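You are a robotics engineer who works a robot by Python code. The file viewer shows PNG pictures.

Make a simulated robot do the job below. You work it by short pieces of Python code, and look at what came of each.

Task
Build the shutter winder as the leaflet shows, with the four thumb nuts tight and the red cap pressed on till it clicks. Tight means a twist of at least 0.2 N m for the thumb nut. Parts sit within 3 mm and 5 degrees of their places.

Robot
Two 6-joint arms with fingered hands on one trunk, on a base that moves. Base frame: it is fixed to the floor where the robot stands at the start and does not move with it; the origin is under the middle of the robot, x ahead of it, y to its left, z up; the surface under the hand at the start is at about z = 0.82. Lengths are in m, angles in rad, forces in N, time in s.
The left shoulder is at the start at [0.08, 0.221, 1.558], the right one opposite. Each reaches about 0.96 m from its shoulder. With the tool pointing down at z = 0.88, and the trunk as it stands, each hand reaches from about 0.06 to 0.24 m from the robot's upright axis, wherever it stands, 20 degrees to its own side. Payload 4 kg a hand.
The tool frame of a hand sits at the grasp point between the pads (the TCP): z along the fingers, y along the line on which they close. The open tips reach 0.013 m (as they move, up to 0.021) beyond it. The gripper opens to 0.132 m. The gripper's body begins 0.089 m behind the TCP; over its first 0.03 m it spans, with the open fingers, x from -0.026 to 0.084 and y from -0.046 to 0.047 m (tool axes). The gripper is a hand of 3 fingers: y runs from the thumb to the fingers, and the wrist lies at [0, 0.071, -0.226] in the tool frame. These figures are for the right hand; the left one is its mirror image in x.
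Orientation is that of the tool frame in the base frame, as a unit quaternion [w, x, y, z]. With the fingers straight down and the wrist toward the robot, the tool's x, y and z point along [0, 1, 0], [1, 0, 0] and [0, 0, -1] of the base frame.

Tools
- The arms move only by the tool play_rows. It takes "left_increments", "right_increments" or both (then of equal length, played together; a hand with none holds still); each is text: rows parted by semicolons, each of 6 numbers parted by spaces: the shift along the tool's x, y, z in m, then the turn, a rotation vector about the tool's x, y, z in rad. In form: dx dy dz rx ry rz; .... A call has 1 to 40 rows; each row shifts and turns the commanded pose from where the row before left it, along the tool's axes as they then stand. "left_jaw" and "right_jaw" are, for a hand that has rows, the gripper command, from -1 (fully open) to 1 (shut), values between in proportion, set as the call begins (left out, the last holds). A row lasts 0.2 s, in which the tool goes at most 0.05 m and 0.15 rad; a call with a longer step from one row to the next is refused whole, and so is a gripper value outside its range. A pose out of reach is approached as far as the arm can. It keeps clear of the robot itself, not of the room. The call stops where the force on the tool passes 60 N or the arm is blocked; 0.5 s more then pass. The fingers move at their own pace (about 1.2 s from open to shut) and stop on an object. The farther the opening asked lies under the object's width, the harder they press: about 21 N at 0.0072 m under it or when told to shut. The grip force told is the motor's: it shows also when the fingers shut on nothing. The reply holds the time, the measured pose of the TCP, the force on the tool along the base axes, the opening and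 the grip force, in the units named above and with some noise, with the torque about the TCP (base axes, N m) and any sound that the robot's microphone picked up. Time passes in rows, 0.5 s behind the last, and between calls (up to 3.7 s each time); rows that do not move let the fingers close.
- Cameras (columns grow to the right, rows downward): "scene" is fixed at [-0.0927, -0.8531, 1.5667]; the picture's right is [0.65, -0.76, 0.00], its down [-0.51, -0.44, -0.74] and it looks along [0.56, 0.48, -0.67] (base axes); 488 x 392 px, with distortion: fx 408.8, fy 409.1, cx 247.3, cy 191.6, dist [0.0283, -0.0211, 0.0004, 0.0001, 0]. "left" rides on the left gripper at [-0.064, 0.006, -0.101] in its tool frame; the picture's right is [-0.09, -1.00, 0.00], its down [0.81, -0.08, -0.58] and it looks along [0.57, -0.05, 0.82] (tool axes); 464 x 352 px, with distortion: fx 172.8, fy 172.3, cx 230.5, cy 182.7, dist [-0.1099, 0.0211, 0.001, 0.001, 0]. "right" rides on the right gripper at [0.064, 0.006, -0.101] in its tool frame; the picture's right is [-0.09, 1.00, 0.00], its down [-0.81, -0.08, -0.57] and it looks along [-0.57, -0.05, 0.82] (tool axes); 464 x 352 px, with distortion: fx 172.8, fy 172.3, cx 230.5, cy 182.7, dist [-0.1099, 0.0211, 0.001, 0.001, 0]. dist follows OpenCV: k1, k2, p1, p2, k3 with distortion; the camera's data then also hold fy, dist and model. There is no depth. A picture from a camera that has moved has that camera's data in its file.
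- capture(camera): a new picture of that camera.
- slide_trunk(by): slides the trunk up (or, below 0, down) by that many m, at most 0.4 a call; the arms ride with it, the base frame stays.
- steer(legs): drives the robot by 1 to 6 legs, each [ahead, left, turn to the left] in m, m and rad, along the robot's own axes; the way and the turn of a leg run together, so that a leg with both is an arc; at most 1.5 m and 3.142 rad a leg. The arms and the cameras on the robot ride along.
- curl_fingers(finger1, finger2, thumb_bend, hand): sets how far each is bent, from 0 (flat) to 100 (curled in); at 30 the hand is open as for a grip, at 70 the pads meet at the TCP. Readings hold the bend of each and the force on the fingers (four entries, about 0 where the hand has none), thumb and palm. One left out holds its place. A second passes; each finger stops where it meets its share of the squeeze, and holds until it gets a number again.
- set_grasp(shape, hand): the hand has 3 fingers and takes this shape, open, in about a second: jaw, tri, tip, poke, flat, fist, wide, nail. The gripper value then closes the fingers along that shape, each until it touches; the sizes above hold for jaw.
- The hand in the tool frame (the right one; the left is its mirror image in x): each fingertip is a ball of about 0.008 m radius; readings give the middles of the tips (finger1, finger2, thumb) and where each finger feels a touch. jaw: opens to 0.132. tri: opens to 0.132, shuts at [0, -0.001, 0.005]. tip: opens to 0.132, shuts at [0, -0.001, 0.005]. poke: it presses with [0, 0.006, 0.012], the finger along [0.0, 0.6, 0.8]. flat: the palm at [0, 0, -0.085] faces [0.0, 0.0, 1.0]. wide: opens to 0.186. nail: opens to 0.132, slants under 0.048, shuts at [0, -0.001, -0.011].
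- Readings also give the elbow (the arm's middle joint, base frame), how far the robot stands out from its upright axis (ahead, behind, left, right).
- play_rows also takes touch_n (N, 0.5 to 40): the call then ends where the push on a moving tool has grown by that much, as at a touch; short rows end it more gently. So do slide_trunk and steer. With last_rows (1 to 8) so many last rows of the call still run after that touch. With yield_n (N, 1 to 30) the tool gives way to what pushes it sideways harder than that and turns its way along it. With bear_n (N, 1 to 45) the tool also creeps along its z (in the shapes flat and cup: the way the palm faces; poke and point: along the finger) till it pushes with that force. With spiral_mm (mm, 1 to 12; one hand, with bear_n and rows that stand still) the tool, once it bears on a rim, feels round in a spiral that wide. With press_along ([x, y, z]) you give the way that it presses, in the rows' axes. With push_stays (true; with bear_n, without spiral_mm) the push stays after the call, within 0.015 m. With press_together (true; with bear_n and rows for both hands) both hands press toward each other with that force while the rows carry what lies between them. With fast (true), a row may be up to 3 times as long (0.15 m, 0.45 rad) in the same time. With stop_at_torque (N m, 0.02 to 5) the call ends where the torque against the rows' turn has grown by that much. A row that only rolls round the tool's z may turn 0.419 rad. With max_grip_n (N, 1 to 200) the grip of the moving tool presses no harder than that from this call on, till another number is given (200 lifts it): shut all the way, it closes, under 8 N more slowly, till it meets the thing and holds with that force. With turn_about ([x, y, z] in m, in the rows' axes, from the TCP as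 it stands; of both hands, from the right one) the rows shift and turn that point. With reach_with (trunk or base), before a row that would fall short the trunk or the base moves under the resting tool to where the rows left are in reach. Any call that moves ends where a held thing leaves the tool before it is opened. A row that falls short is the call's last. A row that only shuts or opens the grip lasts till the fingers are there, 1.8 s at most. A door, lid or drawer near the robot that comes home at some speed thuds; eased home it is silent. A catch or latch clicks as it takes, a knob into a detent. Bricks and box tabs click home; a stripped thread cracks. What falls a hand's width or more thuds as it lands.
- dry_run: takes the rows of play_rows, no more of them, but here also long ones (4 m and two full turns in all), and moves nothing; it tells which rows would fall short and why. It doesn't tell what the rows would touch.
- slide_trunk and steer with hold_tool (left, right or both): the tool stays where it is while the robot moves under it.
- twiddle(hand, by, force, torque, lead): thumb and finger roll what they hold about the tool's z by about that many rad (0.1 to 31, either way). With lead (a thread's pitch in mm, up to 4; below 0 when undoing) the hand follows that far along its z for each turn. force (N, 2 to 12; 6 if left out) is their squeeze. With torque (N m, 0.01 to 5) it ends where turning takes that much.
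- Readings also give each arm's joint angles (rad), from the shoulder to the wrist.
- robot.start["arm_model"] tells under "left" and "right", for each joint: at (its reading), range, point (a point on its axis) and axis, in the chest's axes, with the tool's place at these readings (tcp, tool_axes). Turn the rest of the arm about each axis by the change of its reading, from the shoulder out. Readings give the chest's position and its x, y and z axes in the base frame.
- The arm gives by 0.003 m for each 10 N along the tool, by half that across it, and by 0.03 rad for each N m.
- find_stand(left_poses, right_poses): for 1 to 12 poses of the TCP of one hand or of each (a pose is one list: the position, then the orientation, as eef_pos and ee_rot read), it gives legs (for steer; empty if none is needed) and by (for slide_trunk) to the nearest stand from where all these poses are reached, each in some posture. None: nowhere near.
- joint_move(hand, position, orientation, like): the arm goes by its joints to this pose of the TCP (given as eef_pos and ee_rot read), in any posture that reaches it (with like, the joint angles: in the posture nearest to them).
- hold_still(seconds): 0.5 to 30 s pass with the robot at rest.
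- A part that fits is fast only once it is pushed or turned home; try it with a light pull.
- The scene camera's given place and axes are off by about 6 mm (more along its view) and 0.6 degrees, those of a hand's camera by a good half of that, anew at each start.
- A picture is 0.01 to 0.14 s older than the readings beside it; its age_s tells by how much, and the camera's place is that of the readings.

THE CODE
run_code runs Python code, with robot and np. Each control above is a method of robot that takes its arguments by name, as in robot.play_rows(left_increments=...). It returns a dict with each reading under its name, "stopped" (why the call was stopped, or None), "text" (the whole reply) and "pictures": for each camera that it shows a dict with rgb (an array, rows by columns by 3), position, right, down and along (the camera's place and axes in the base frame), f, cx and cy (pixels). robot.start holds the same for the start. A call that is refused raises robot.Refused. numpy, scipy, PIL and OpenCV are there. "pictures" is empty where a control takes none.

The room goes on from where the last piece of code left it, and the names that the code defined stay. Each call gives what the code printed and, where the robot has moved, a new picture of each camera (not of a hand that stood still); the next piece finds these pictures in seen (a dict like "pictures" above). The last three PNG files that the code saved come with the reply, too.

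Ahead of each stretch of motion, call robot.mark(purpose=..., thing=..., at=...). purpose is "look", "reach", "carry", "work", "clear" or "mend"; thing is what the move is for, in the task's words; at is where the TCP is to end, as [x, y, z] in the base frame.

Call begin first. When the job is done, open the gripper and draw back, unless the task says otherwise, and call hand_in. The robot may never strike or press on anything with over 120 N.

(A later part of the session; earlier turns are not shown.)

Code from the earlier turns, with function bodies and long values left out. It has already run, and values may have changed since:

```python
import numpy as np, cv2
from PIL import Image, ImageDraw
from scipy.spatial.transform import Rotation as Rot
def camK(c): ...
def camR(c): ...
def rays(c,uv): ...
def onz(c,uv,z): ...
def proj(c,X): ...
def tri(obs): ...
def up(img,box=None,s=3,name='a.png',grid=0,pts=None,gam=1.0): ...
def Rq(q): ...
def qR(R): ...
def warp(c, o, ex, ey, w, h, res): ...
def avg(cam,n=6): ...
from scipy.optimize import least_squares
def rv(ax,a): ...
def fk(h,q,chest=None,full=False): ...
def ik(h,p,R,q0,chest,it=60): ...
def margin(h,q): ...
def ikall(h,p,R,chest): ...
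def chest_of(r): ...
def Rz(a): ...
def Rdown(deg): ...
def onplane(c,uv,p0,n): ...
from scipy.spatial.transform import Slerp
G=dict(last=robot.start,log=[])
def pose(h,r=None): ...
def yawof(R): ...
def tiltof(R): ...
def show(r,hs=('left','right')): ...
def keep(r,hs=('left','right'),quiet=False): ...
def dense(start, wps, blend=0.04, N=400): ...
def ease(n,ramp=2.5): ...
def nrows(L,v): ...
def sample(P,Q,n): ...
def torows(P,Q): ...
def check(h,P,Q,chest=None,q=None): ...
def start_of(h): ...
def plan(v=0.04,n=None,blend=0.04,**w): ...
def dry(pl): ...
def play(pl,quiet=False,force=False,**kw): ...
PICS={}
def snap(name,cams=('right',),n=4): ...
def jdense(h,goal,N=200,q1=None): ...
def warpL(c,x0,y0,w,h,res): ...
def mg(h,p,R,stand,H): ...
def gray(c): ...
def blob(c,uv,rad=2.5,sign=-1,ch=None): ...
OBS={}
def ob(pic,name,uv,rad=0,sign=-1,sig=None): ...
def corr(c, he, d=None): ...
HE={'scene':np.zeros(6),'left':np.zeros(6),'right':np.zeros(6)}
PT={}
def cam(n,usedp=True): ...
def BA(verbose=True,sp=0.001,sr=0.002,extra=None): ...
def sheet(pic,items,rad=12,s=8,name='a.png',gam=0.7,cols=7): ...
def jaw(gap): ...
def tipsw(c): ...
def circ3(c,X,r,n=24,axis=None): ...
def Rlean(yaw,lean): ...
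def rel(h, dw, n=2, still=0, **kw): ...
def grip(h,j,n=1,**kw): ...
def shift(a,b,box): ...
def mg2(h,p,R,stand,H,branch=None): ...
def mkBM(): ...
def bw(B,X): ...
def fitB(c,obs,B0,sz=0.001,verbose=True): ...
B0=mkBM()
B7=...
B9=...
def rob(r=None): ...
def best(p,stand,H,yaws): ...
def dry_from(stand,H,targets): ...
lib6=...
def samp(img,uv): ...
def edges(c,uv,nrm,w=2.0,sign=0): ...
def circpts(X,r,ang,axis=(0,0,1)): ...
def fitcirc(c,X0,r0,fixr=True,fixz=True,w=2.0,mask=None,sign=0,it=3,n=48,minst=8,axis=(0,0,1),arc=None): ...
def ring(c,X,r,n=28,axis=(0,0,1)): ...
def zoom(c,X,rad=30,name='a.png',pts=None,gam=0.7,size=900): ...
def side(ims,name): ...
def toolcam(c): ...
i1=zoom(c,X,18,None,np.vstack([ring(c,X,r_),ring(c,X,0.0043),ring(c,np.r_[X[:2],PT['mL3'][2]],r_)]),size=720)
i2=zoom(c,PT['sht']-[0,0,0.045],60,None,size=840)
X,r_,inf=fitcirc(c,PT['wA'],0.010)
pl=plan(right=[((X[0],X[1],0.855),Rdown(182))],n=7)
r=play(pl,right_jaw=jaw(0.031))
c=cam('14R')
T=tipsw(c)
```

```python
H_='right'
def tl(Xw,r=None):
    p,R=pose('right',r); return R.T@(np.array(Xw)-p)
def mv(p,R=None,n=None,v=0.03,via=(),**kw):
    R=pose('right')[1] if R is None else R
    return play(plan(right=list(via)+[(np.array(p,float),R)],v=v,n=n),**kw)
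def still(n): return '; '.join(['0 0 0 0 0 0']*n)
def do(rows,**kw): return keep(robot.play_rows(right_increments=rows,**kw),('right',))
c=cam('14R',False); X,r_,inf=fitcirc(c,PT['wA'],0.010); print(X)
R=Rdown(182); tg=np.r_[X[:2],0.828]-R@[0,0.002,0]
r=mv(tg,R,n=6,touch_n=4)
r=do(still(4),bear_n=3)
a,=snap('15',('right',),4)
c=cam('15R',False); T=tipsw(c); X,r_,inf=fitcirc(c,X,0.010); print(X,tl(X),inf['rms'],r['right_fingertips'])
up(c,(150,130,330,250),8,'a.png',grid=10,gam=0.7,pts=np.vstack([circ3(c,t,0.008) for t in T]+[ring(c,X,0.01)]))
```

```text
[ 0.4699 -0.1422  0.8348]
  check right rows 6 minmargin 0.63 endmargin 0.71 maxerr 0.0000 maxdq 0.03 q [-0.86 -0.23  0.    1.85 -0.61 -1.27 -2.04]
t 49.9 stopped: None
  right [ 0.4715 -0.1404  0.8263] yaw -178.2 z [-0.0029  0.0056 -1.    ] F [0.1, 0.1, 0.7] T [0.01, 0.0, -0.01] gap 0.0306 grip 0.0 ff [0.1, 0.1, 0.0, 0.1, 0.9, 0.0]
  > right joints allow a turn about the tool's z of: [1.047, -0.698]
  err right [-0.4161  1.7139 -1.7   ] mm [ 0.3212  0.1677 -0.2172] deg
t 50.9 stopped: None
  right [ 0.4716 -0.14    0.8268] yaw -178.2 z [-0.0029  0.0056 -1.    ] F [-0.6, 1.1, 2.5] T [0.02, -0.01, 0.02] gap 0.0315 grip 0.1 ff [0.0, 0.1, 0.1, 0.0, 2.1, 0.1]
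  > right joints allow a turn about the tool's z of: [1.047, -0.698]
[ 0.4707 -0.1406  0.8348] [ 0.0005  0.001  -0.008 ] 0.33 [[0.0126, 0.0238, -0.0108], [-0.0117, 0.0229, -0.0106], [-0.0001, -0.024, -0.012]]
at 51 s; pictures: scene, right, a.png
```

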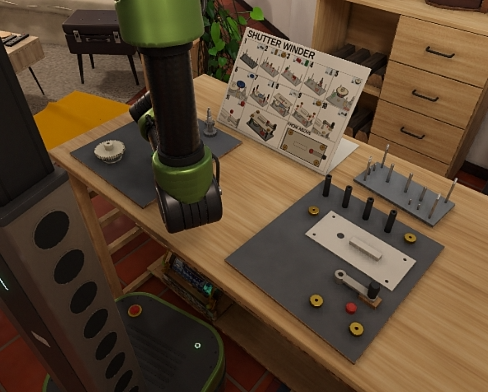

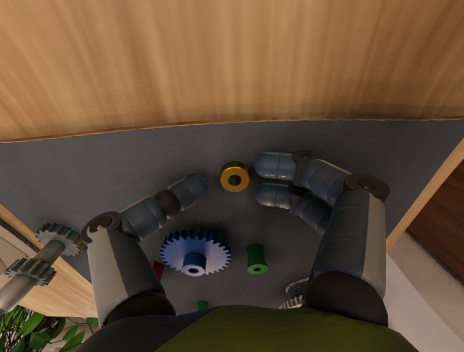

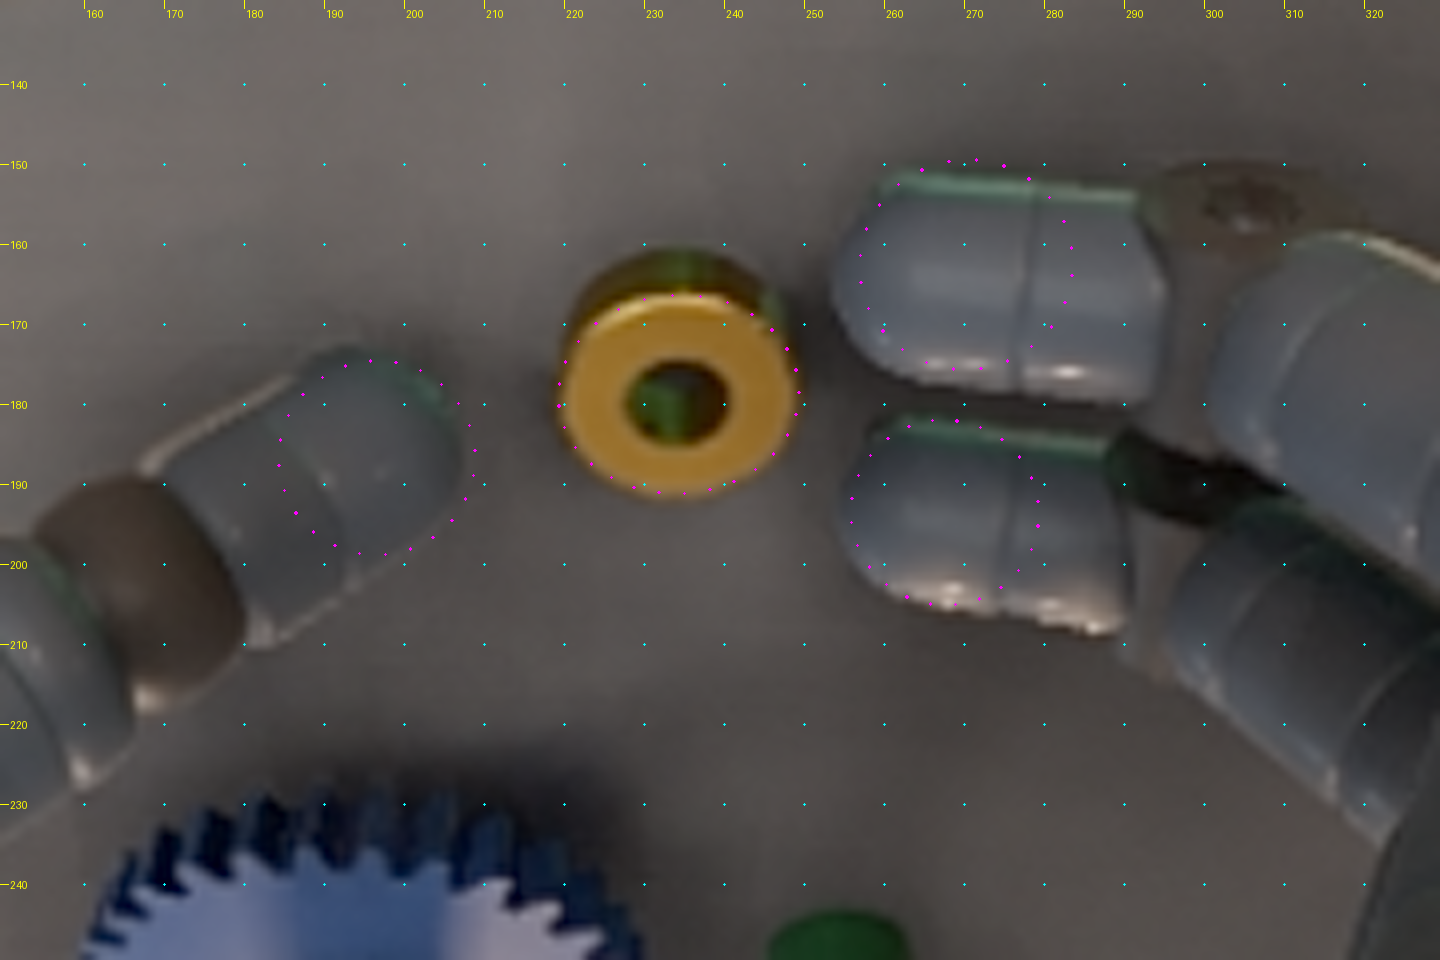

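```python
r=do(still(6),bear_n=3,right_jaw=1.0,max_grip_n=5); print(r['right_fingertips'])
a,=snap('16',('right',),3)
i1=up(a,(180,135,300,225),6,None,grid=10,gam=0.7)
robot.mark(purpose='carry',thing='short brass spacer',at=[0.796,-0.603,0.835])
r=rel('right',(0,0,0.024),3); print(r['right_fingertips'])
a,=snap('17',('right',),4)
i2=up(a,(180,135,300,225),6,None,grid=10,gam=0.7); side([i1,i2],'a.png')
```

```text
t 53.2 stopped: None
  right [ 0.4713 -0.1402  0.8264] yaw -178.2 z [-0.0029  0.0056 -1.    ] F [1.1, -1.7, 4.1] T [0.02, 0.0, 0.01] gap 0.012 grip 5.5 ff [3.0, 3.1, 0.0, 0.0, 6.0, 0.0]
  > right joints allow a turn about the tool's z of: [1.047, -0.698]
[[0.012, 0.0118, -0.0115], [-0.0122, 0.0116, -0.0103], [0.0005, -0.016, -0.0132]]
t 54.3 stopped: None
  right [ 0.4701 -0.1409  0.8485] yaw -178.2 z [-0.0029  0.0056 -1.    ] F [0.2, 0.0, -0.2] T [-0.01, -0.03, -0.03] gap 0.0117 grip 5.0 ff [2.3, 2.8, 0.1, 0.0, 4.1, 0.0]
  > right joints allow a turn about the tool's z of: [1.047, -0.698]
[[0.012, 0.0118, -0.0115], [-0.0122, 0.0116, -0.0103], [0.0005, -0.016, -0.0132]]
at 54 s; pictures: scene, right, a.png
```

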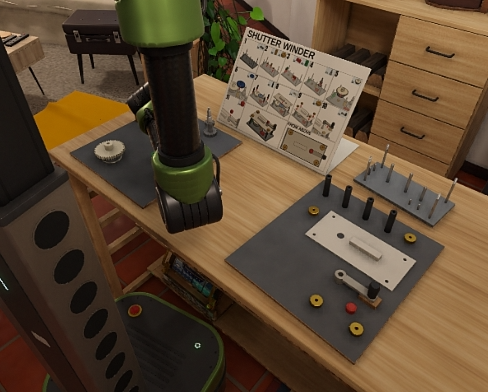

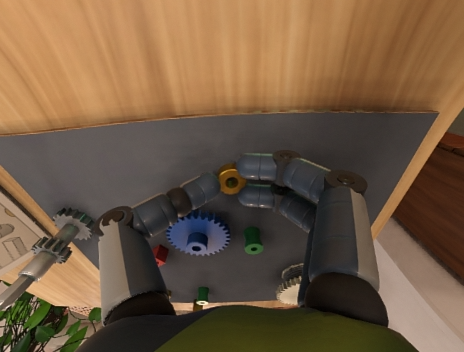

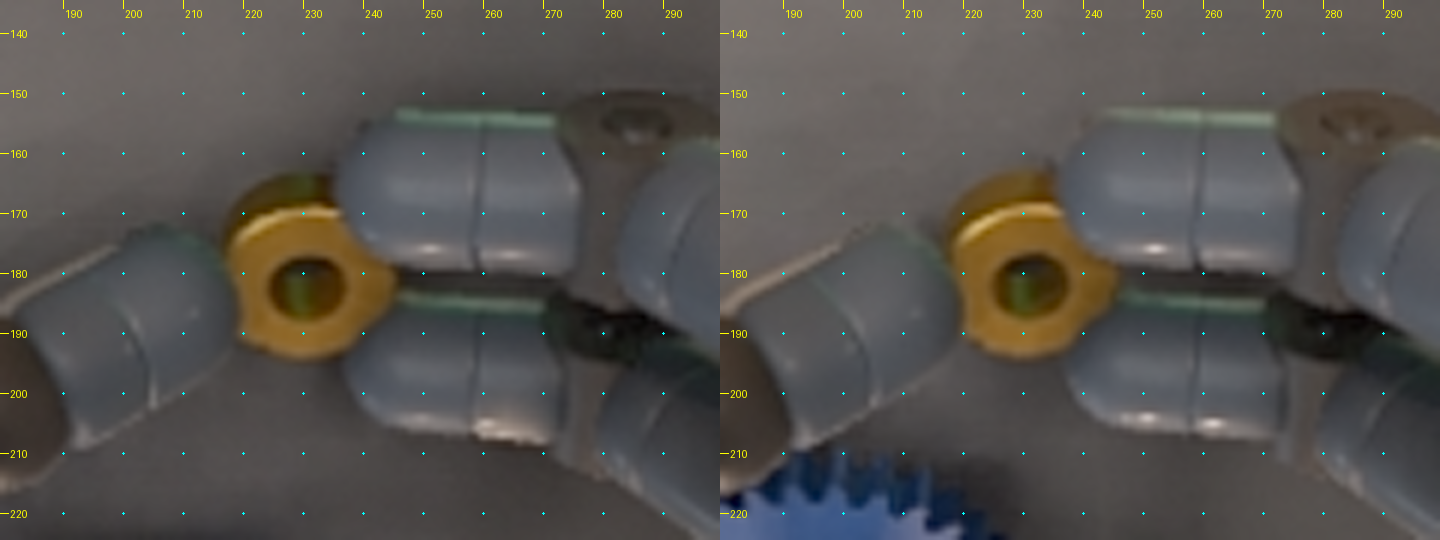

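```python
lib7=r'''
PIN={}   # name: X, Y, height, radius
def pinsamples(c,B,pins,zr=None,step=0.004):
    # silhouette samples: list of (name, side, z)
    S=[]
    for n in pins:
        X,Y,h,r=PIN[n]; lo,hi=(zr or {}).get(n,(0.003,h-(0.015 if n[0]=='s' else 0.003)))
        for z in np.arange(lo,hi,step):
            for sd in (-1,1): S.append((n,sd,z))
    return S
def silh(c,B,S,P=None):
    P=P or PIN; A=np.array([P[s[0]] for s in S]); sd=np.array([s[1] for s in S]); z=np.array([s[2] for s in S])
    C=bw(B,np.c_[A[:,:2],z]); d=C[:,:2]-c['position'][:2]; L=np.linalg.norm(d,axis=1,keepdims=True); d=d/L; k=np.clip(A[:,3:4]/L,0,0.9)
    off=A[:,3:4]*(sd[:,None]*np.c_[-d[:,1],d[:,0]]*np.sqrt(1-k*k)-d*k)
    return C+np.c_[off,np.zeros(len(S))]
def handcaps(r,extra=0.0):
    # rough capsules of the fingers in the tool frame: (a, b, radius)
    T=np.array(r['right_fingertips']); nail=r['right_shape']=='nail'; out=[]
    for i,t in enumerate(T):
        sg=1 if i<2 else -1; x=[0.012,-0.012,0][i]; y=abs(t[1]) if t[1]*sg>0 else 0
        if nail and y<0.04: dip=(y+0.021,-0.014); pip=(0.050+0.3*y,-0.040)
        else: dip=(np.interp(y,[.006,.022,.074],[.023,.037,.068]),np.interp(y,[.006,.022,.074],[-.008,-.013,-.019])); pip=(np.interp(y,[.006,.022,.074],[.038,.047,.057]),np.interp(y,[.006,.022,.074],[-.038,-.044,-.050]))
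        if i==2: pip=(pip[0]+0.003,pip[1]+0.002)
        a=np.array([x,sg*y,t[2]]); b=np.array([x,sg*dip[0],dip[1]]); cc=np.array([x,sg*pip[0],pip[1]]); d=np.array([x,sg*0.028,-0.095])
        out+=[(a,b,0.0085+extra),(b,cc,0.0105+extra),(cc,d,0.0125+extra)]
    return out
def handmask(c,held=()):
    t=toolcam(c); M=np.zeros(c['rgb'].shape[:2],np.uint8)
    for a,b,r in handcaps(c['state'],0.003)+list(held):
        for u in np.linspace(0,1,8):
            X=np.array(a)+(np.array(b)-np.array(a))*u
            if (X-t['position'])@t['along']>0.02: cv2.fillConvexPoly(M,cv2.convexHull(np.round(circ3(t,X,r)).astype(np.int32)),1)
    M[285:]=1; M[:3]=1; M[:,:3]=1; M[:,-3:]=1
    def ok(uv):
        u=np.round(uv).astype(int); ins=(u[:,0]>=0)&(u[:,0]<M.shape[1])&(u[:,1]>=0)&(u[:,1]<M.shape[0])
        o_=np.zeros(len(u),bool); o_[ins]=M[u[ins,1],u[ins,0]]==0; return o_
    ok.M=M; return ok
def infront(c,X):
    Xc=(X-c['position'])@camR(c); return (Xc[:,2]>0.02)&(np.hypot(Xc[:,0],Xc[:,1])<1.7*Xc[:,2])
def measure_pins(c,B,S,ok,w=2.0,minst=5):
    X=silh(c,B,S); uv=proj(c,X); tg=proj(c,X+[0,0,0.001])-uv; L=np.linalg.norm(tg,axis=1); nr=np.c_[tg[:,1],-tg[:,0]]/np.maximum(L,1e-9)[:,None]
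    m=ok(uv)&infront(c,X)&(L>0.12); S=[s for s,k in zip(S,m) if k]
    if not S: return [],None,None
    e,st=edges(c,uv[m],nr[m],w); k=st>minst
    return [s for s,j in zip(S,k) if j],e[k],nr[m][k]
def platesamples():
    x0,x1,y0,y1=PLATE; t=np.linspace(0.03,0.97,24); P=[];D=[]
    for a,b in [((x0,y0),(x1,y0)),((x1,y0),(x1,y1)),((x1,y1),(x0,y1)),((x0,y1),(x0,y0))]:
        a=np.array(a);b=np.array(b)
        for u in t: P.append(np.r_[a+(b-a)*u,0]); D.append(np.r_[(b-a)/np.linalg.norm(b-a),0])
    return np.array(P),np.array(D)
'''
open('lib7.py','w').write(lib7); exec(lib7)
PIN.update(a1=[-.0497,0,.0625,.004],a2=[.0036,0,.0625,.004],a3=[.0476,0,.0455,.004],q1=[.0355,-.0343,.0172,.003],q2=[.0595,-.0343,.0172,.003],r1=[-.1025,-.012,.0235,.003],r2=[-.1025,.012,.0235,.003],s1=[-.095,-.04,.0795,.003],s2=[-.095,.04,.0795,.003],s3=[.095,.04,.0795,.003],s4=[.095,-.04,.0795,.003])
views={'2R':B0,'3R':B0,'4R':B0,'7R':B7,'8R':B7,'10R':B9,'11R':B9}
VB={k:np.array(v,float) for k,v in views.items()}; VD={k:np.zeros(2) for k in views}
pn=list(PIN)
def vcam(k,d2):
    c=cam(k,False); return corr(c,np.zeros(6),np.r_[0,0,0,d2,0])
for it in range(4):
    M={}
    for k in views:
        c=vcam(k,VD[k]); M[k]=measure_pins(c,VB[k],pinsamples(c,VB[k],pn,step=0.003),handmask(cam(k,False)),w=[2.5,1.5,1.25,1.25][it])
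    fr=[n for n in pn if n[0]!='s']
    def un(x):
        P={n:list(v) for n,v in PIN.items()}
        for i,n in enumerate(fr): P[n][0],P[n][1]=x[2*i:2*i+2]
        j=2*len(fr)
        for n in P: P[n][3]=x[j+'aqrs'.index(n[0])]
        for n in ['s1','s2','s3','s4']: P[n][0]=np.sign(P[n][0])*x[j+4]; P[n][1]=np.sign(P[n][1])*x[j+5]
        return P,x[j+6:].reshape(-1,6)
    x0=np.r_[np.ravel([PIN[n][:2] for n in fr]),[PIN[k][3] for k in ['a1','q1','r1','s1']],PIN['s3'][:2],np.ravel([np.r_[VB[k],VD[k]] for k in views])]
    def f(x):
        P,V=un(x); r=[]
        for k,v in zip(views,V):
            S,e,nr=M[k]; c=vcam(k,v[4:]); d=((proj(c,silh(c,v[:4],S,P))-e)*nr).sum(1)/0.3
            r.append(np.sign(d)*np.sqrt(np.log1p(d*d))); r.append(v[4:]/0.003); r.append([(v[2]-0.8304)/0.001])
        for grp in (['2R','3R','4R'],['7R','8R'],['10R','11R']):
            A=np.array([V[list(views).index(k)][:4] for k in grp]); r.append(((A-A.mean(0))/[.0008,.0008,.0008,.002]).ravel())
        return np.concatenate(r)
    s=least_squares(f,x0,x_scale=0.001,max_nfev=15); P,V=un(s.x); PIN.update(P)
    for k,v in zip(views,V): VB[k]=v[:4].copy(); VD[k]=v[4:].copy()
for n in pn: print(n,np.round(np.array(PIN[n])*1000,2))
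for k in views: print(k,VB[k],np.degrees(VB[k][3]).round(2),np.degrees(VD[k]).round(2),len(M[k][0]))
ims=[]
for k,box in [('4R',(60,30,390,240)),('3R',(80,0,330,200))]:
    c=vcam(k,VD[k]); pts=[proj(c,silh(c,VB[k],M[k][0]))]+[ring(c,bw(VB[k],PIN[n][:3]),PIN[n][3]*0.7,12) for n in pn]+[ring(c,bw(VB[k],PIN[n][:2]+[0]),PIN[n][3],12) for n in pn]
    up(c,box,5 if k=='4R' else 6,k+'.png',pts=np.vstack(pts),gam=0.8)
```

```text
a1 [-50.05   0.27  62.5    3.92]
a2 [ 4.1   0.31 62.5   3.92]
a3 [48.2   0.21 45.5   3.92]
q1 [ 36.18 -33.77  17.2    2.5 ]
q2 [ 60.25 -33.77  17.2    2.5 ]
r1 [-99.55 -13.17  23.5    2.76]
r2 [-105.12   14.52   23.5     2.76]
s1 [-95.1  -39.9   79.5    2.94]
s2 [-95.1   39.9   79.5    2.94]
s3 [95.1  39.9  79.5   2.94]
s4 [ 95.1  -39.9   79.5    2.94]
2R [ 0.8324 -0.6038  0.8304 -1.5886] -91.02 [0.07 0.03] 297
3R [ 0.8327 -0.6036  0.8304 -1.5874] -90.95 [0.08 0.1 ] 173
4R [ 0.8332 -0.6037  0.8304 -1.5882] -91.0 [0.03 0.02] 209
7R [ 0.8257 -0.6095  0.8304 -1.617 ] -92.65 [0.12 0.16] 210
8R [ 0.8255 -0.6106  0.8304 -1.6185] -92.74 [0.01 0.13] 182
10R [ 0.792  -0.6515  0.8304 -1.6976] -97.27 [0.11 0.02] 176
11R [ 0.7927 -0.651   0.8304 -1.6916] -96.92 [-0.01  0.01] 269
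at 54 s; pictures: 4R.png, 3R.png
```

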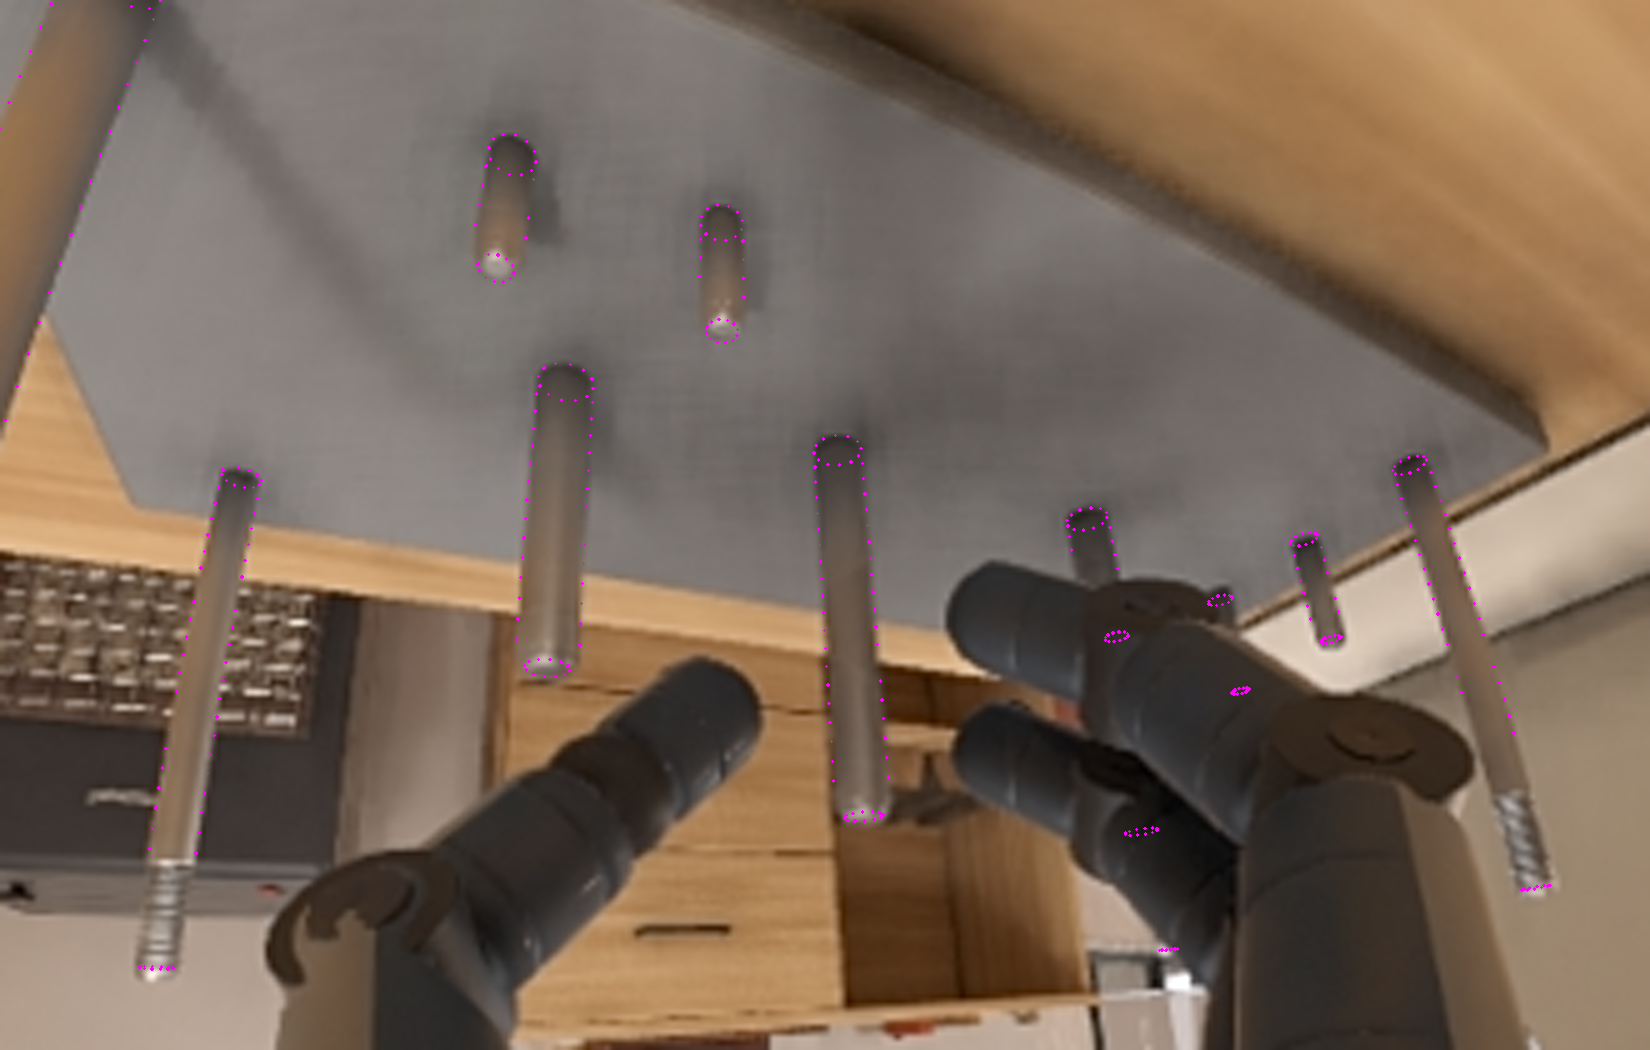

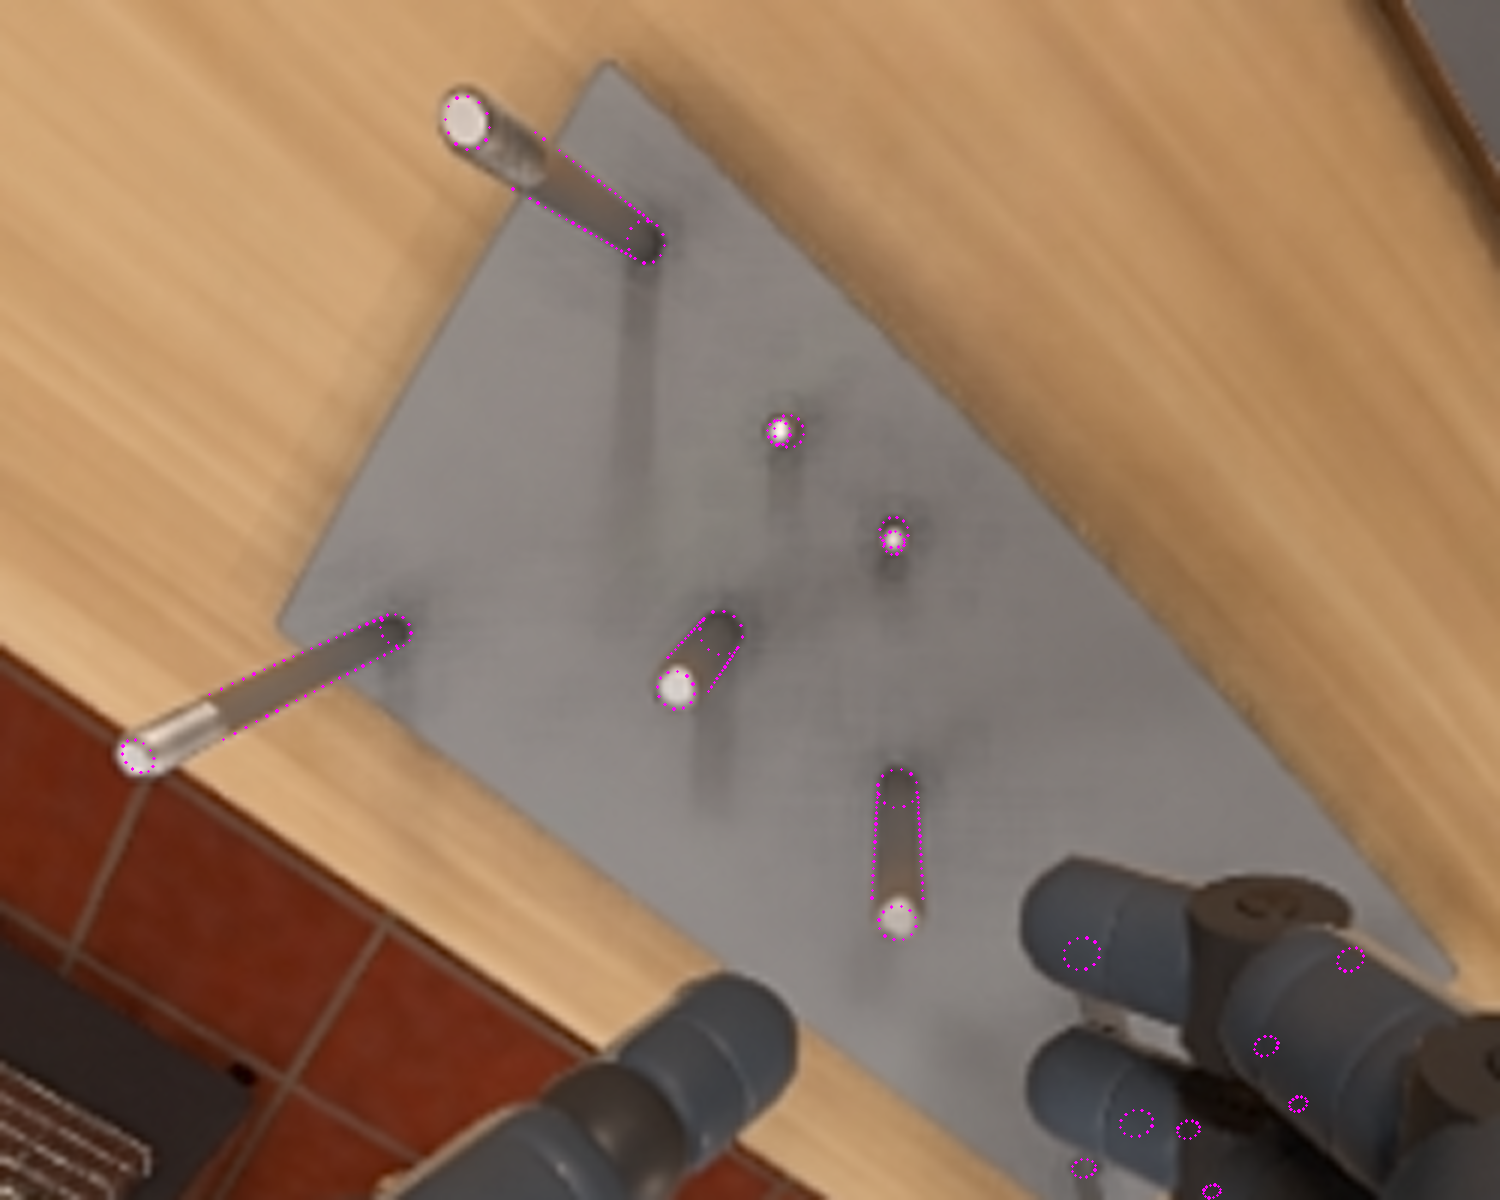

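```python
PIN.update(a1=[-.050,0,.063,.004],a2=[.004,0,.063,.004],a3=[.048,0,.046,.004],q1=[.036,-.034,.016,.0025],q2=[.060,-.034,.016,.0025],r1=[-.102,-.012,.024,.0025],r2=[-.102,.012,.024,.0025],s1=[-.095,-.04,.080,.003],s2=[-.095,.04,.080,.003],s3=[.095,.04,.080,.003],s4=[.095,-.04,.080,.003])
B=np.array([0.7923,-0.6513,0.8304,np.radians(-97.1)])
lib8=r'''
def pinw(n,z=None,B_=None):
    return bw(B if B_ is None else B_,[PIN[n][0],PIN[n][1],PIN[n][2] if z is None else z])
OBST={}   # name: (x,y,r,z0,z1) upright cylinders
def obstacles():
    O=dict(OBST)
    for n in PIN:
        p=pinw(n); O[n]=(p[0],p[1],PIN[n][3],B[2],p[2])
    return O
def handpts(r=None,gap=None):
    r=dict(r or G['last'])
    if gap is not None:
        T=np.array(r['right_fingertips']); T[:2,1]=gap/2+0.008; T[2,1]=-gap/2-0.008; r['right_fingertips']=T
    C=handcaps(r)+[((0,0,-0.125),(0,0.01,-0.13),0.046),((0,0.02,-0.16),(0,0.071,-0.226),0.055),((0.045,0.006,-0.112),(0.064,0.006,-0.112),0.024)]
    P=[];Rr=[]
    for a,b,rad in C:
        for u in np.linspace(0,1,7): P.append(np.array(a)+(np.array(b)-np.array(a))*u); Rr.append(rad)
    return np.array(P),np.array(Rr)
LF0=np.array([0.722,-0.462,0.82]); LFy=np.array([0.012,1,0.]); LFu=np.array([0.536,0,0.844])
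def clear(P,Q,skip=(),gap=None,held=(),r=None,top=4):
    hp,hr=handpts(r,gap)
    for a,rad in held: hp=np.vstack([hp,a]); hr=np.r_[hr,rad]
    W=np.concatenate([hp@R.T+p for p,R in zip(P,Q)]); Rr=np.tile(hr,len(P)); out={}
    for n,(x,y,rad,z0,z1) in obstacles().items():
        if n in skip: continue
        dr=np.hypot(W[:,0]-x,W[:,1]-y)-rad; dz=np.maximum(W[:,2]-z1,z0-W[:,2])
        out[n]=(np.where((dr>0)|(dz>0),np.hypot(np.maximum(dr,0),np.maximum(dz,0)),np.maximum(dr,dz))-Rr).min()
    d=W-LF0; u=np.clip(d@LFu,0,0.31); v=np.clip(d@LFy,0,0.43)
    out['leaflet']=(np.linalg.norm(d-u[:,None]*LFu-v[:,None]*LFy,axis=1)-Rr).min()
    out['table']=(W[:,2]-Rr-0.827).min()
    return [(k,round(float(v)*1000,1)) for k,v in sorted(out.items(),key=lambda kv:kv[1])[:top]]
def shoulder():
    cp,cR=chest_of(G['last']); return cp+cR@[0.074,-0.22,0]
def transit(wps,y0,y1,tilt=0,v=0.04,w=0.14,blend=0.05,span=(0.08,0.92),n=None):
    # positions through wps, yaw from y0 to y1 (degrees, unwrapped), fingers tipped outward while the wrist passes its limit
    p0,R0_=start_of('right'); N=300
    P,_,L=dense((p0,np.eye(3)),[(w_[0],np.eye(3))+tuple(w_[1:]) if np.ndim(w_[0]) else (w_,np.eye(3)) for w_ in wps],blend,N)
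    u=np.linspace(0,1,N); t=np.clip((u-span[0])/(span[1]-span[0]),0,1); k=np.minimum(1,np.minimum(t,1-t)/0.12+1e-9); t=np.cumsum(k*(t>0)*(t<1)); t=t/t[-1]
    sh=shoulder(); d0=Rot.from_matrix(R0_@Rdown(y0).T).as_rotvec(); Q=[]
    for p,tt in zip(P,t):
        y=y0+(y1-y0)*tt; az=np.arctan2(p[1]-sh[1],p[0]-sh[0]); rl=(y-np.degrees(az)+180)%360-180
        ta=np.radians(tilt)*np.cos(np.radians(min(abs(rl)/110,1)*90))**2*min(1,min(tt,1-tt)/0.1)
        Q.append(rv((np.sin(az),-np.cos(az),0),ta)@Rot.from_rotvec(d0*(1-tt)).as_matrix()@Rdown(y))
    Q=np.array(Q); c=np.maximum(np.linalg.norm(np.diff(P,axis=0),axis=1)/v,(Rot.from_matrix(Q[:-1]).inv()*Rot.from_matrix(Q[1:])).magnitude()/w)
    s=np.r_[0,np.cumsum(c)]; n=n or nrows(s[-1],1.0); x=np.interp(ease(n)*s[-1],s,np.arange(N))
    return {'right':(np.stack([np.interp(x,np.arange(N),P[:,k]) for k in range(3)],-1),Slerp(np.arange(N),Rot.from_matrix(Q))(np.clip(x,0,N-1)).as_matrix())}
def fitbase(c,B0,pins=None,held=(),zr=None,sz=0.0007,ws=(2.5,1.5,1.25),plate=True,verbose=True):
    Bf=np.array(B0,float); ok=handmask(c,held); pins=pins or list(PIN)
    for w in ws:
        S,e,nr=measure_pins(c,Bf,pinsamples(c,Bf,pins,zr,0.003),ok,w)
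        def f(b):
            d=((proj(c,silh(c,b,S))-e)*nr).sum(1)/0.3
            return np.r_[np.sign(d)*np.sqrt(np.log1p(d*d)),(b[2]-B0[2])/sz,(b[:2]-B0[:2])/0.003,(b[3]-B0[3])/0.005]
        s=least_squares(f,Bf,x_scale=0.001); Bf=s.x
    sd=np.sqrt(np.diag(np.linalg.inv(s.jac.T@s.jac)))
    if verbose: print('  base',Bf[:3],np.degrees(Bf[3]).round(2),'d',np.round((Bf-B0)[:3]*1000,1),'sd',np.round(sd[:3]*1000,2),'n',len(S),'med',np.median(np.abs(s.fun[:-4])).round(2))
    return Bf,np.vstack([proj(c,silh(c,Bf,S))]+[ring(c,pinw(n,B_=Bf),PIN[n][3]*0.7,10) for n in pins])
'''
open('lib8.py','w').write(lib8); exec(lib8)
for n in ['p1','p2','p3','p4']: OBST[n]=(PT[n][0],PT[n][1],0.008,0.826,0.892)
for n,rad in dict(wB=.01,sp=.01,g1=.011,g2=.011,blue=.036,drum=.048,sht=.021,n1=.015,n2=.015,n3=.015,n4=.015).items(): OBST[n]=(PT[n][0],PT[n][1],rad,0.826,PT[n][2]+0.001)
OBST['pawl']=(0.576,-0.016,0.022,0.826,0.846); OBST['crankknob']=(0.455,-0.72,0.012,0.826,0.89)
t=toolcam(cam('17R',False)); 
Xh,rh,inf=fitcirc(t,onz(t,(231.3,182.2),-0.0083),0.0043,fixr=False); print('hole in tool',Xh,rh,inf['rms'])
HELD=Xh.copy()
for y in [-165,-173,-180]:
    R=Rdown(y); P=[np.r_[pinw('a1')[:2],z]-R@np.r_[HELD[:2],0] for z in np.linspace(0.9,0.834,10)]
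    print(y,clear(P,[R]*10,skip=('a1',),gap=0.022),best(P[-1],rob(),1.448,[y]))
R=Rdown(-168); hov=pinw('a1')+[0,0,0.016]-R@np.r_[HELD[:2],0]; p,_=pose('right')
pl=transit([(np.r_[p[:2],0.96],0.05),((0.66,-0.50,0.975),0.08),(np.r_[hov[:2],0.96],0.03),hov],182,-168,tilt=38,v=0.04,w=0.22,span=(0.1,0.85))
check('right',*pl['right']); print(clear(*pl['right']))
print(robot.dry_run(right_increments=torows(*pl['right']))['text'])
```

```text
hole in tool [-0.0017 -0.0012 -0.0083] 0.004334571940104931 0.15
-165 [('table', 8.8), ('s2', 12.9), ('a2', 23.9), ('s1', 30.0)] [0.73]
-173 [('table', 8.8), ('s2', 20.2), ('a2', 26.8), ('s1', 28.9)] [0.56]
-180 [('table', 8.8), ('s1', 24.0), ('s2', 25.9), ('a2', 28.6)] [0.39]
  check right rows 36 minmargin 0.00 endmargin 0.55 maxerr 0.0638 maxdq 0.21 q [ 0.63  0.38  0.    1.35  0.43 -1.18  2.45]
[('a1', 20.6), ('table', 23.4), ('s2', 24.3), ('blue', 27.2)]
right hand would fall short: row 8, 9, 10, 11, 12, 13, 14, 15, 16, 17, 18, 19, 20, 21, 22, 23, 24, 25, 26, 27 (row 8: joint 5 at its end (1 is at the shoulder); short by 0.008 m and 0.105 rad; another posture of the arm reaches the last pose; with reach_with the robot looks for a place from which the rows are in reach)
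right fingertips at the last pose, as now bent (base frame): [[0.791, -0.617, 0.92], [0.786, -0.594, 0.92], [0.816, -0.599, 0.922]]
at 54 s; pictures: scene
```

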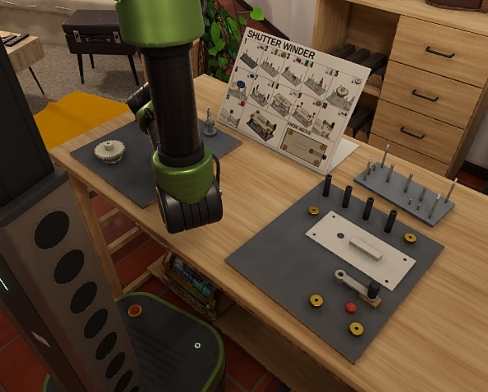

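```python
lib8=lib8.replace("min(abs(rl)/110,1)*90))**2*min(1,min(tt,1-tt)/0.1)","min(abs(rl)/150,1)*90))**2*min(1,min(tt,1-tt)/0.1)")
open('lib8.py','w').write(lib8); _O=dict(OBST); exec(lib8); OBST.update(_O)
for tilt in [38,44,50]:
    pl=transit([(np.r_[p[:2],0.95],0.05),((0.68,-0.50,0.975),0.08),(np.r_[hov[:2],0.96],0.03),hov],182,-168,tilt=tilt,v=0.04,w=0.22,span=(0.08,0.85))
    e,qs=check('right',*pl['right']); print(clear(*pl['right'])); print(np.round([q[5] for q in qs],2))
```

```text
check right rows 36 minmargin 0.00 endmargin 0.55 maxerr 0.0202 maxdq 0.19 q [ 0.63  0.38  0.    1.35  0.43 -1.18  2.45]
[('a1', 20.6), ('table', 23.4), ('s2', 24.3), ('blue', 27.2)]
[-1.34 -1.39 -1.5  -1.64 -1.73 -1.78 -1.84 -1.9  -1.94 -1.98 -2.01 -2.01 -2.01 -2.01 -2.01 -2.01 -2.01 -2.01 -2.01 -2.01 -2.01 -2.01 -2.01 -1.98 -1.93 -1.87
 -1.8  -1.72 -1.64 -1.56 -1.47 -1.38 -1.34 -1.26 -1.2  -1.18]
  check right rows 36 minmargin 0.04 endmargin 0.55 maxerr 0.0000 maxdq 0.20 q [ 0.63  0.38  0.    1.35  0.43 -1.18  2.45]
[('a1', 20.6), ('table', 23.4), ('s2', 24.3), ('blue', 27.2)]
[-1.34 -1.39 -1.5  -1.64 -1.72 -1.76 -1.81 -1.86 -1.9  -1.92 -1.93 -1.93 -1.92 -1.9  -1.88 -1.87 -1.87 -1.89 -1.91 -1.94 -1.96 -1.97 -1.96 -1.93 -1.89 -1.84
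 -1.78 -1.71 -1.63 -1.56 -1.47 -1.38 -1.34 -1.26 -1.2  -1.18]
  check right rows 36 minmargin 0.12 endmargin 0.55 maxerr 0.0000 maxdq 0.20 q [ 0.63  0.38  0.    1.35  0.43 -1.18  2.45]
[('a1', 20.6), ('table', 23.4), ('s2', 24.3), ('blue', 27.2)]
[-1.34 -1.39 -1.5  -1.64 -1.71 -1.73 -1.78 -1.82 -1.85 -1.86 -1.86 -1.84 -1.8  -1.77 -1.73 -1.71 -1.71 -1.73 -1.77 -1.81 -1.85 -1.88 -1.89 -1.88 -1.85 -1.81
 -1.75 -1.69 -1.62 -1.56 -1.47 -1.38 -1.34 -1.26 -1.2  -1.18]
at 54 s; pictures: none, as the robot has not moved
```

```python
print(robot.dry_run(right_increments=torows(*pl['right']))['text'].split('\n')[0])
r=play(pl,fast=True)
a,c_=snap('18',('right','scene'),4)
c=cam('18R',False); t=toolcam(c)
Xh,rh,inf=fitcirc(t,HELD,0.0043); print('hole in tool',Xh,inf['rms'])
held=[(HELD,HELD+[0,0,0.008],0.013)]
Bf,pts=fitbase(c,B,held=held)
print('pin in tool',tl(pinw('a1',B_=Bf)))
up(c,(90,20,370,260),5,'a.png',grid=20,gam=0.8,pts=np.vstack([pts,ring(t,Xh,0.0043)]))
```

```text
every row is in reach
  check right rows 36 minmargin 0.12 endmargin 0.55 maxerr 0.0000 maxdq 0.20 q [ 0.63  0.38  0.    1.35  0.43 -1.18  2.45]
t 62.3 stopped: None
  right [ 0.8002 -0.6037  0.9095] yaw -167.8 z [ 0.0031 -0.0025 -1.    ] F [0.8, -0.2, 0.1] T [-0.02, 0.02, -0.01] gap 0.0116 grip 4.4 ff [2.0, 2.8, 0.0, 0.0, 3.9, 0.0]
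  > right joints allow a turn about the tool's z of: [0.349, -1.92]
  err right [ 2.5608 -0.1292  0.1   ] mm [-0.1443 -0.1781  0.1792] deg
hole in tool [-0.0002 -0.0006 -0.0083] 0.25
  base [ 0.7912 -0.6515  0.8304] -96.99 d [-1.1 -0.2  0. ] sd [0.04 0.04 0.7 ] n 118 med 0.52
pin in tool [-0.0024  0.0025  0.0161]
at 62 s; pictures: scene, right, a.png
```

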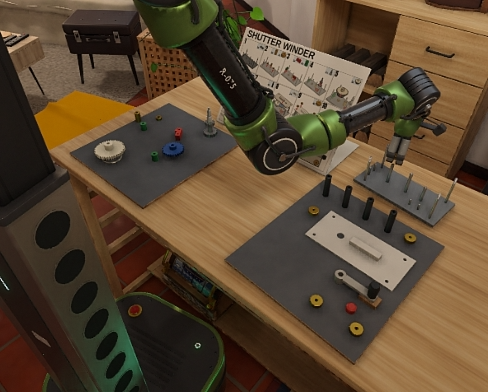

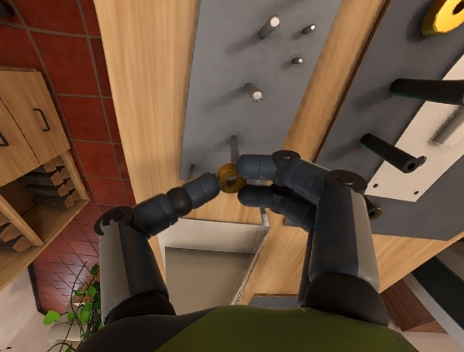

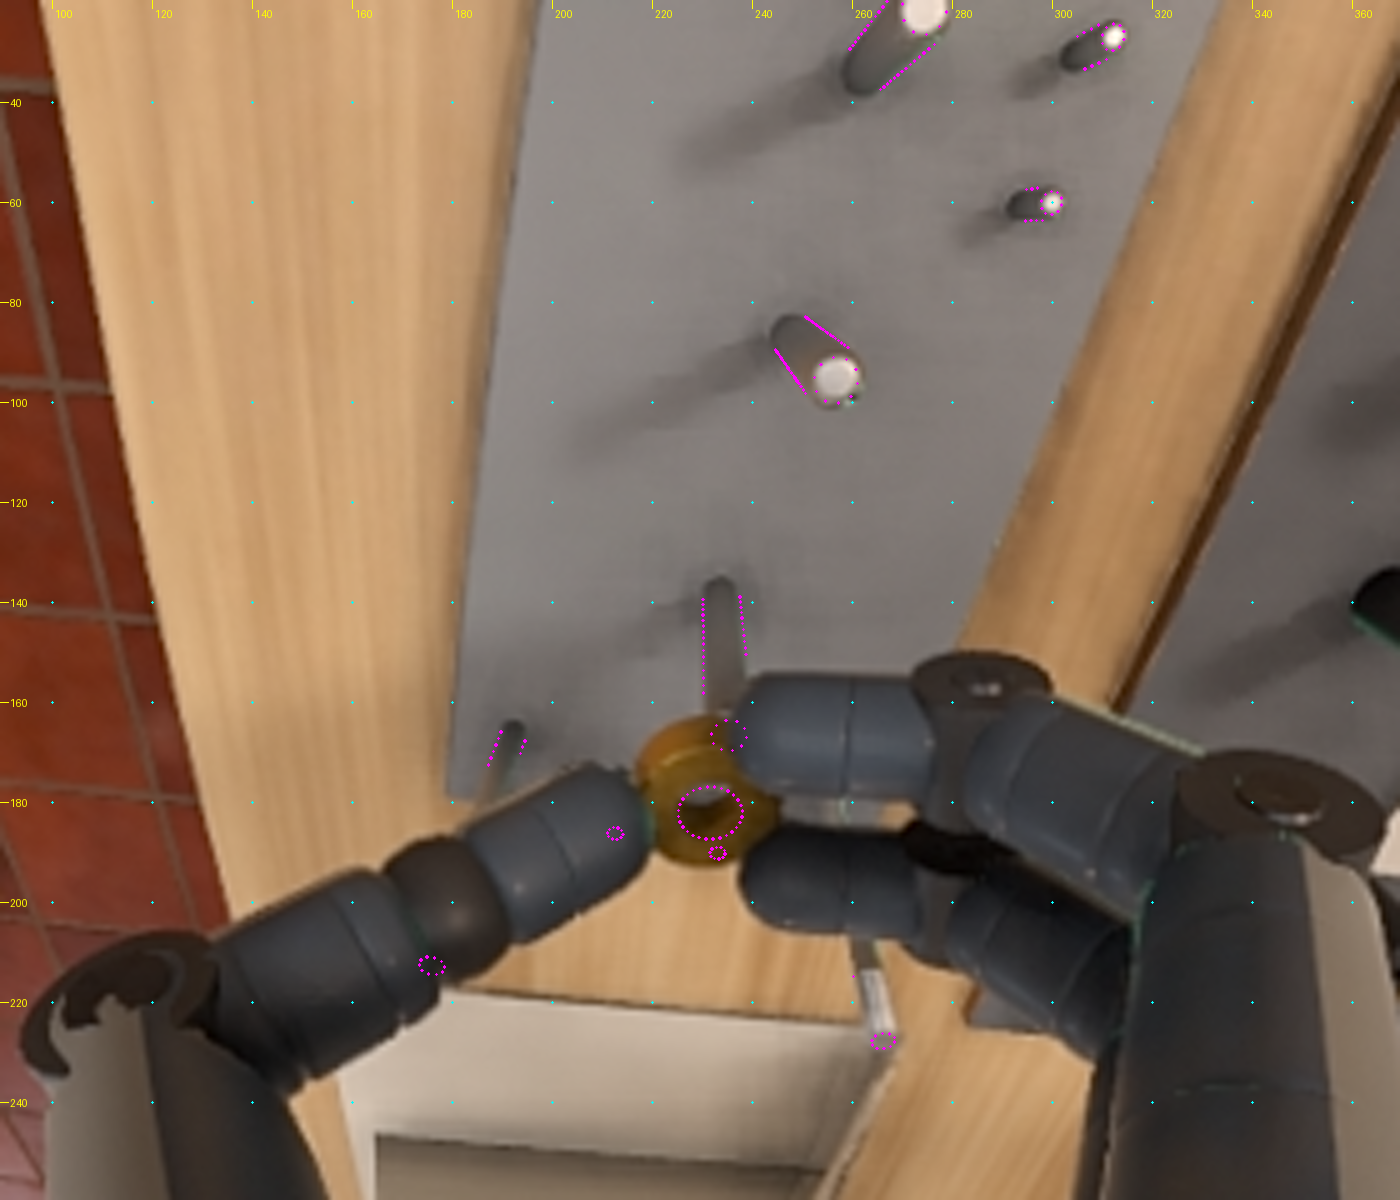

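```python
A=[];Q_=[]
for k,c in PICS.items():
    if c['cam']=='right':
        t=toolcam(c); A.append(t['position']); Q_.append(camR(t))
Rm=Rot.from_matrix(np.array(Q_)).mean()
for k,a_,q_ in zip([k for k,c in PICS.items() if c['cam']=='right'],A,Q_): print(k,np.round(a_*1000,1),np.round(np.degrees((Rot.from_matrix(q_)*Rm.inv()).as_rotvec()),2),np.round(PICS[k]['ps'].std(0)*1000,2))
print(np.mean(A,0),np.std(A,0),Rm.as_matrix().T)
r=robot.capture(camera='right'); print(r['text'],r['taken']); print({k:v for k,v in r['pictures']['right'].items() if k!='rgb'}); print({k:v for k,v in seen['right'].items() if k!='rgb'})
print(G['last']['pictures'].keys())
```

```text
0R [ 63.3   6.9 -99.1] [-0.15  0.04 -0.01] [0. 0. 0.]
1R [  61.8    5.3 -100.2] [-0.07  0.03  0.11] [0. 0. 0.]
2R [  64.2    6.6 -100.8] [ 0.06 -0.06  0.03] [0. 0. 0.]
3R [  63.8    6.9 -100.2] [0.11 0.07 0.06] [0. 0. 0.]
4R [ 64.7   5.7 -99.5] [ 0.02  0.09 -0.12] [0. 0. 0.]
5R [ 65.    6.  -99.9] [ 0.12 -0.   -0.16] [0. 0. 0.]
6R [ 63.9   7.7 -99.9] [ 0.06 -0.05  0.16] [0. 0. 0.]
7R [ 62.    6.8 -99.8] [-0.07  0.   -0.14] [0. 0. 0.]
8R [  64.3    6.4 -100.6] [0.01 0.   0.01] [0. 0. 0.]
9R [ 66.1   5.2 -99.5] [ 0.01 -0.13 -0.13] [0. 0. 0.]
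10R [  64.6    5.3 -100.9] [0.04 0.13 0.09] [0. 0. 0.]
11R [  63.2    6.1 -100.7] [-0.08  0.04  0.05] [0. 0. 0.]
12R [  62.5    5.5 -101.8] [-0.05 -0.05  0.02] [0. 0. 0.]
13R [  65.2    4.7 -100.6] [-0.05  0.01  0.04] [0. 0. 0.]
14R [ 63.6   6.  -98.4] [ 0.05 -0.15 -0.02] [0. 0. 0.]
15R [  63.8    4.5 -100.8] [0.03 0.01 0.02] [0. 0. 0.]
16R [  63.8    4.4 -100.7] [-0.07 -0.    0.04] [0. 0. 0.]
17R [  63.5    4.3 -101. ] [-0.02  0.1  -0.07] [0. 0. 0.]
18R [  65.1    5.  -100.5] [ 0.05 -0.08  0.02] [0. 0. 0.]
[ 0.0639  0.0058 -0.1002] [0.0011 0.0009 0.0007] [[-0.0929  0.9957 -0.    ]
 [-0.8143 -0.076  -0.5754]
 [-0.5729 -0.0534  0.8179]]
taken 
{'position': array([ 0.8087, -0.6681,  1.0102]), 'right': array([-0.9929, -0.1189, -0.0036]), 'down': array([-0.0994,  0.8126,  0.5742]), 'along': array([-0.0654,  0.5705, -0.8187]), 'f': 172.8, 'cx': 230.5, 'cy': 182.7, 'fy': 172.3, 'dist': array([-0.1099,  0.0211,  0.001 ,  0.001 ,  0.    ]), 'model': 'radial', 'age_s': 0.022}
{'position': array([ 0.8087, -0.6681,  1.0102]), 'right': array([-0.9929, -0.1189, -0.0036]), 'down': array([-0.0994,  0.8126,  0.5742]), 'along': array([-0.0654,  0.5705, -0.8187]), 'f': 172.8, 'cx': 230.5, 'cy': 182.7, 'fy': 172.3, 'dist': array([-0.1099,  0.0211,  0.001 ,  0.001 ,  0.    ]), 'model': 'radial', 'age_s': 0.022}
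dict_keys([])
at 62 s; pictures: none, as the robot has not moved
```

```python
TCp=np.array([0.064,0.006,-0.1005]); TCR=Rm.as_matrix()
def fuse(n):
    c=PICS[n]; st=dict(c['state']); p,R=pose('right',st)
    R2=camR(c)@TCR.T; p2=np.array(c['position'])-R2@TCp
    Rf=Rot.from_matrix(np.array([R,R2])).mean().as_matrix(); pf=(p+p2)/2
    st['right_eef_pos']=pf; st['right_ee_rot']=qR(Rf); e=dict(c); Rc=Rf@TCR
    e.update(position=pf+Rf@TCp,right=Rc[:,0],down=Rc[:,1],along=Rc[:,2],state=st)
    return corr(e,HE['right'])
def look(n,k=4):
    snap(n,('right',),k); c=fuse(n+'R'); G['last']=dict(G['last'],right_eef_pos=c['state']['right_eef_pos'],right_ee_rot=c['state']['right_ee_rot']); return c,toolcam(c)
for k in ['13R','14R','15R']:
    c=fuse(k); X,r_,inf=fitcirc(c,onz(c,proj(c,[0.47,-0.1418,0.8348]),0.8348),0.010,fixz=False); print(k,X,inf['rms'],'fixz',fitcirc(c,[0.47,-0.1418,0.8348],0.010)[0])
for k in ['16R','17R','18R']:
    t=toolcam(fuse(k)); X,r_,inf=fitcirc(t,onz(t,(231.3,182.2),-0.0083),0.0043); print(k,X,inf['rms'])
HELD=X.copy()
c,t=look('18'); Bf,pts=fitbase(c,B,held=held); print('pin in tool',tl(pinw('a1',B_=Bf)))
```

```text
13R [ 0.4695 -0.1403  0.8317] 0.19 fixz [ 0.4695 -0.1416  0.8348]
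14R [ 0.4699 -0.142   0.8348] 0.22 fixz [ 0.4699 -0.142   0.8348]
15R [ 0.4699 -0.1411  0.8352] 0.28 fixz [ 0.4699 -0.1408  0.8348]
16R [-0.0014 -0.0001 -0.0083] 0.07
17R [-0.0011  0.0004 -0.0083] 0.15
18R [-0.0005  0.0006 -0.0083] 0.31
  base [ 0.7905 -0.6512  0.8304] -96.99 d [-1.8  0.1  0. ] sd [0.04 0.04 0.7 ] n 117 med 0.53
pin in tool [-0.0033  0.0036  0.0161]
at 62 s; pictures: none, as the robot has not moved
```

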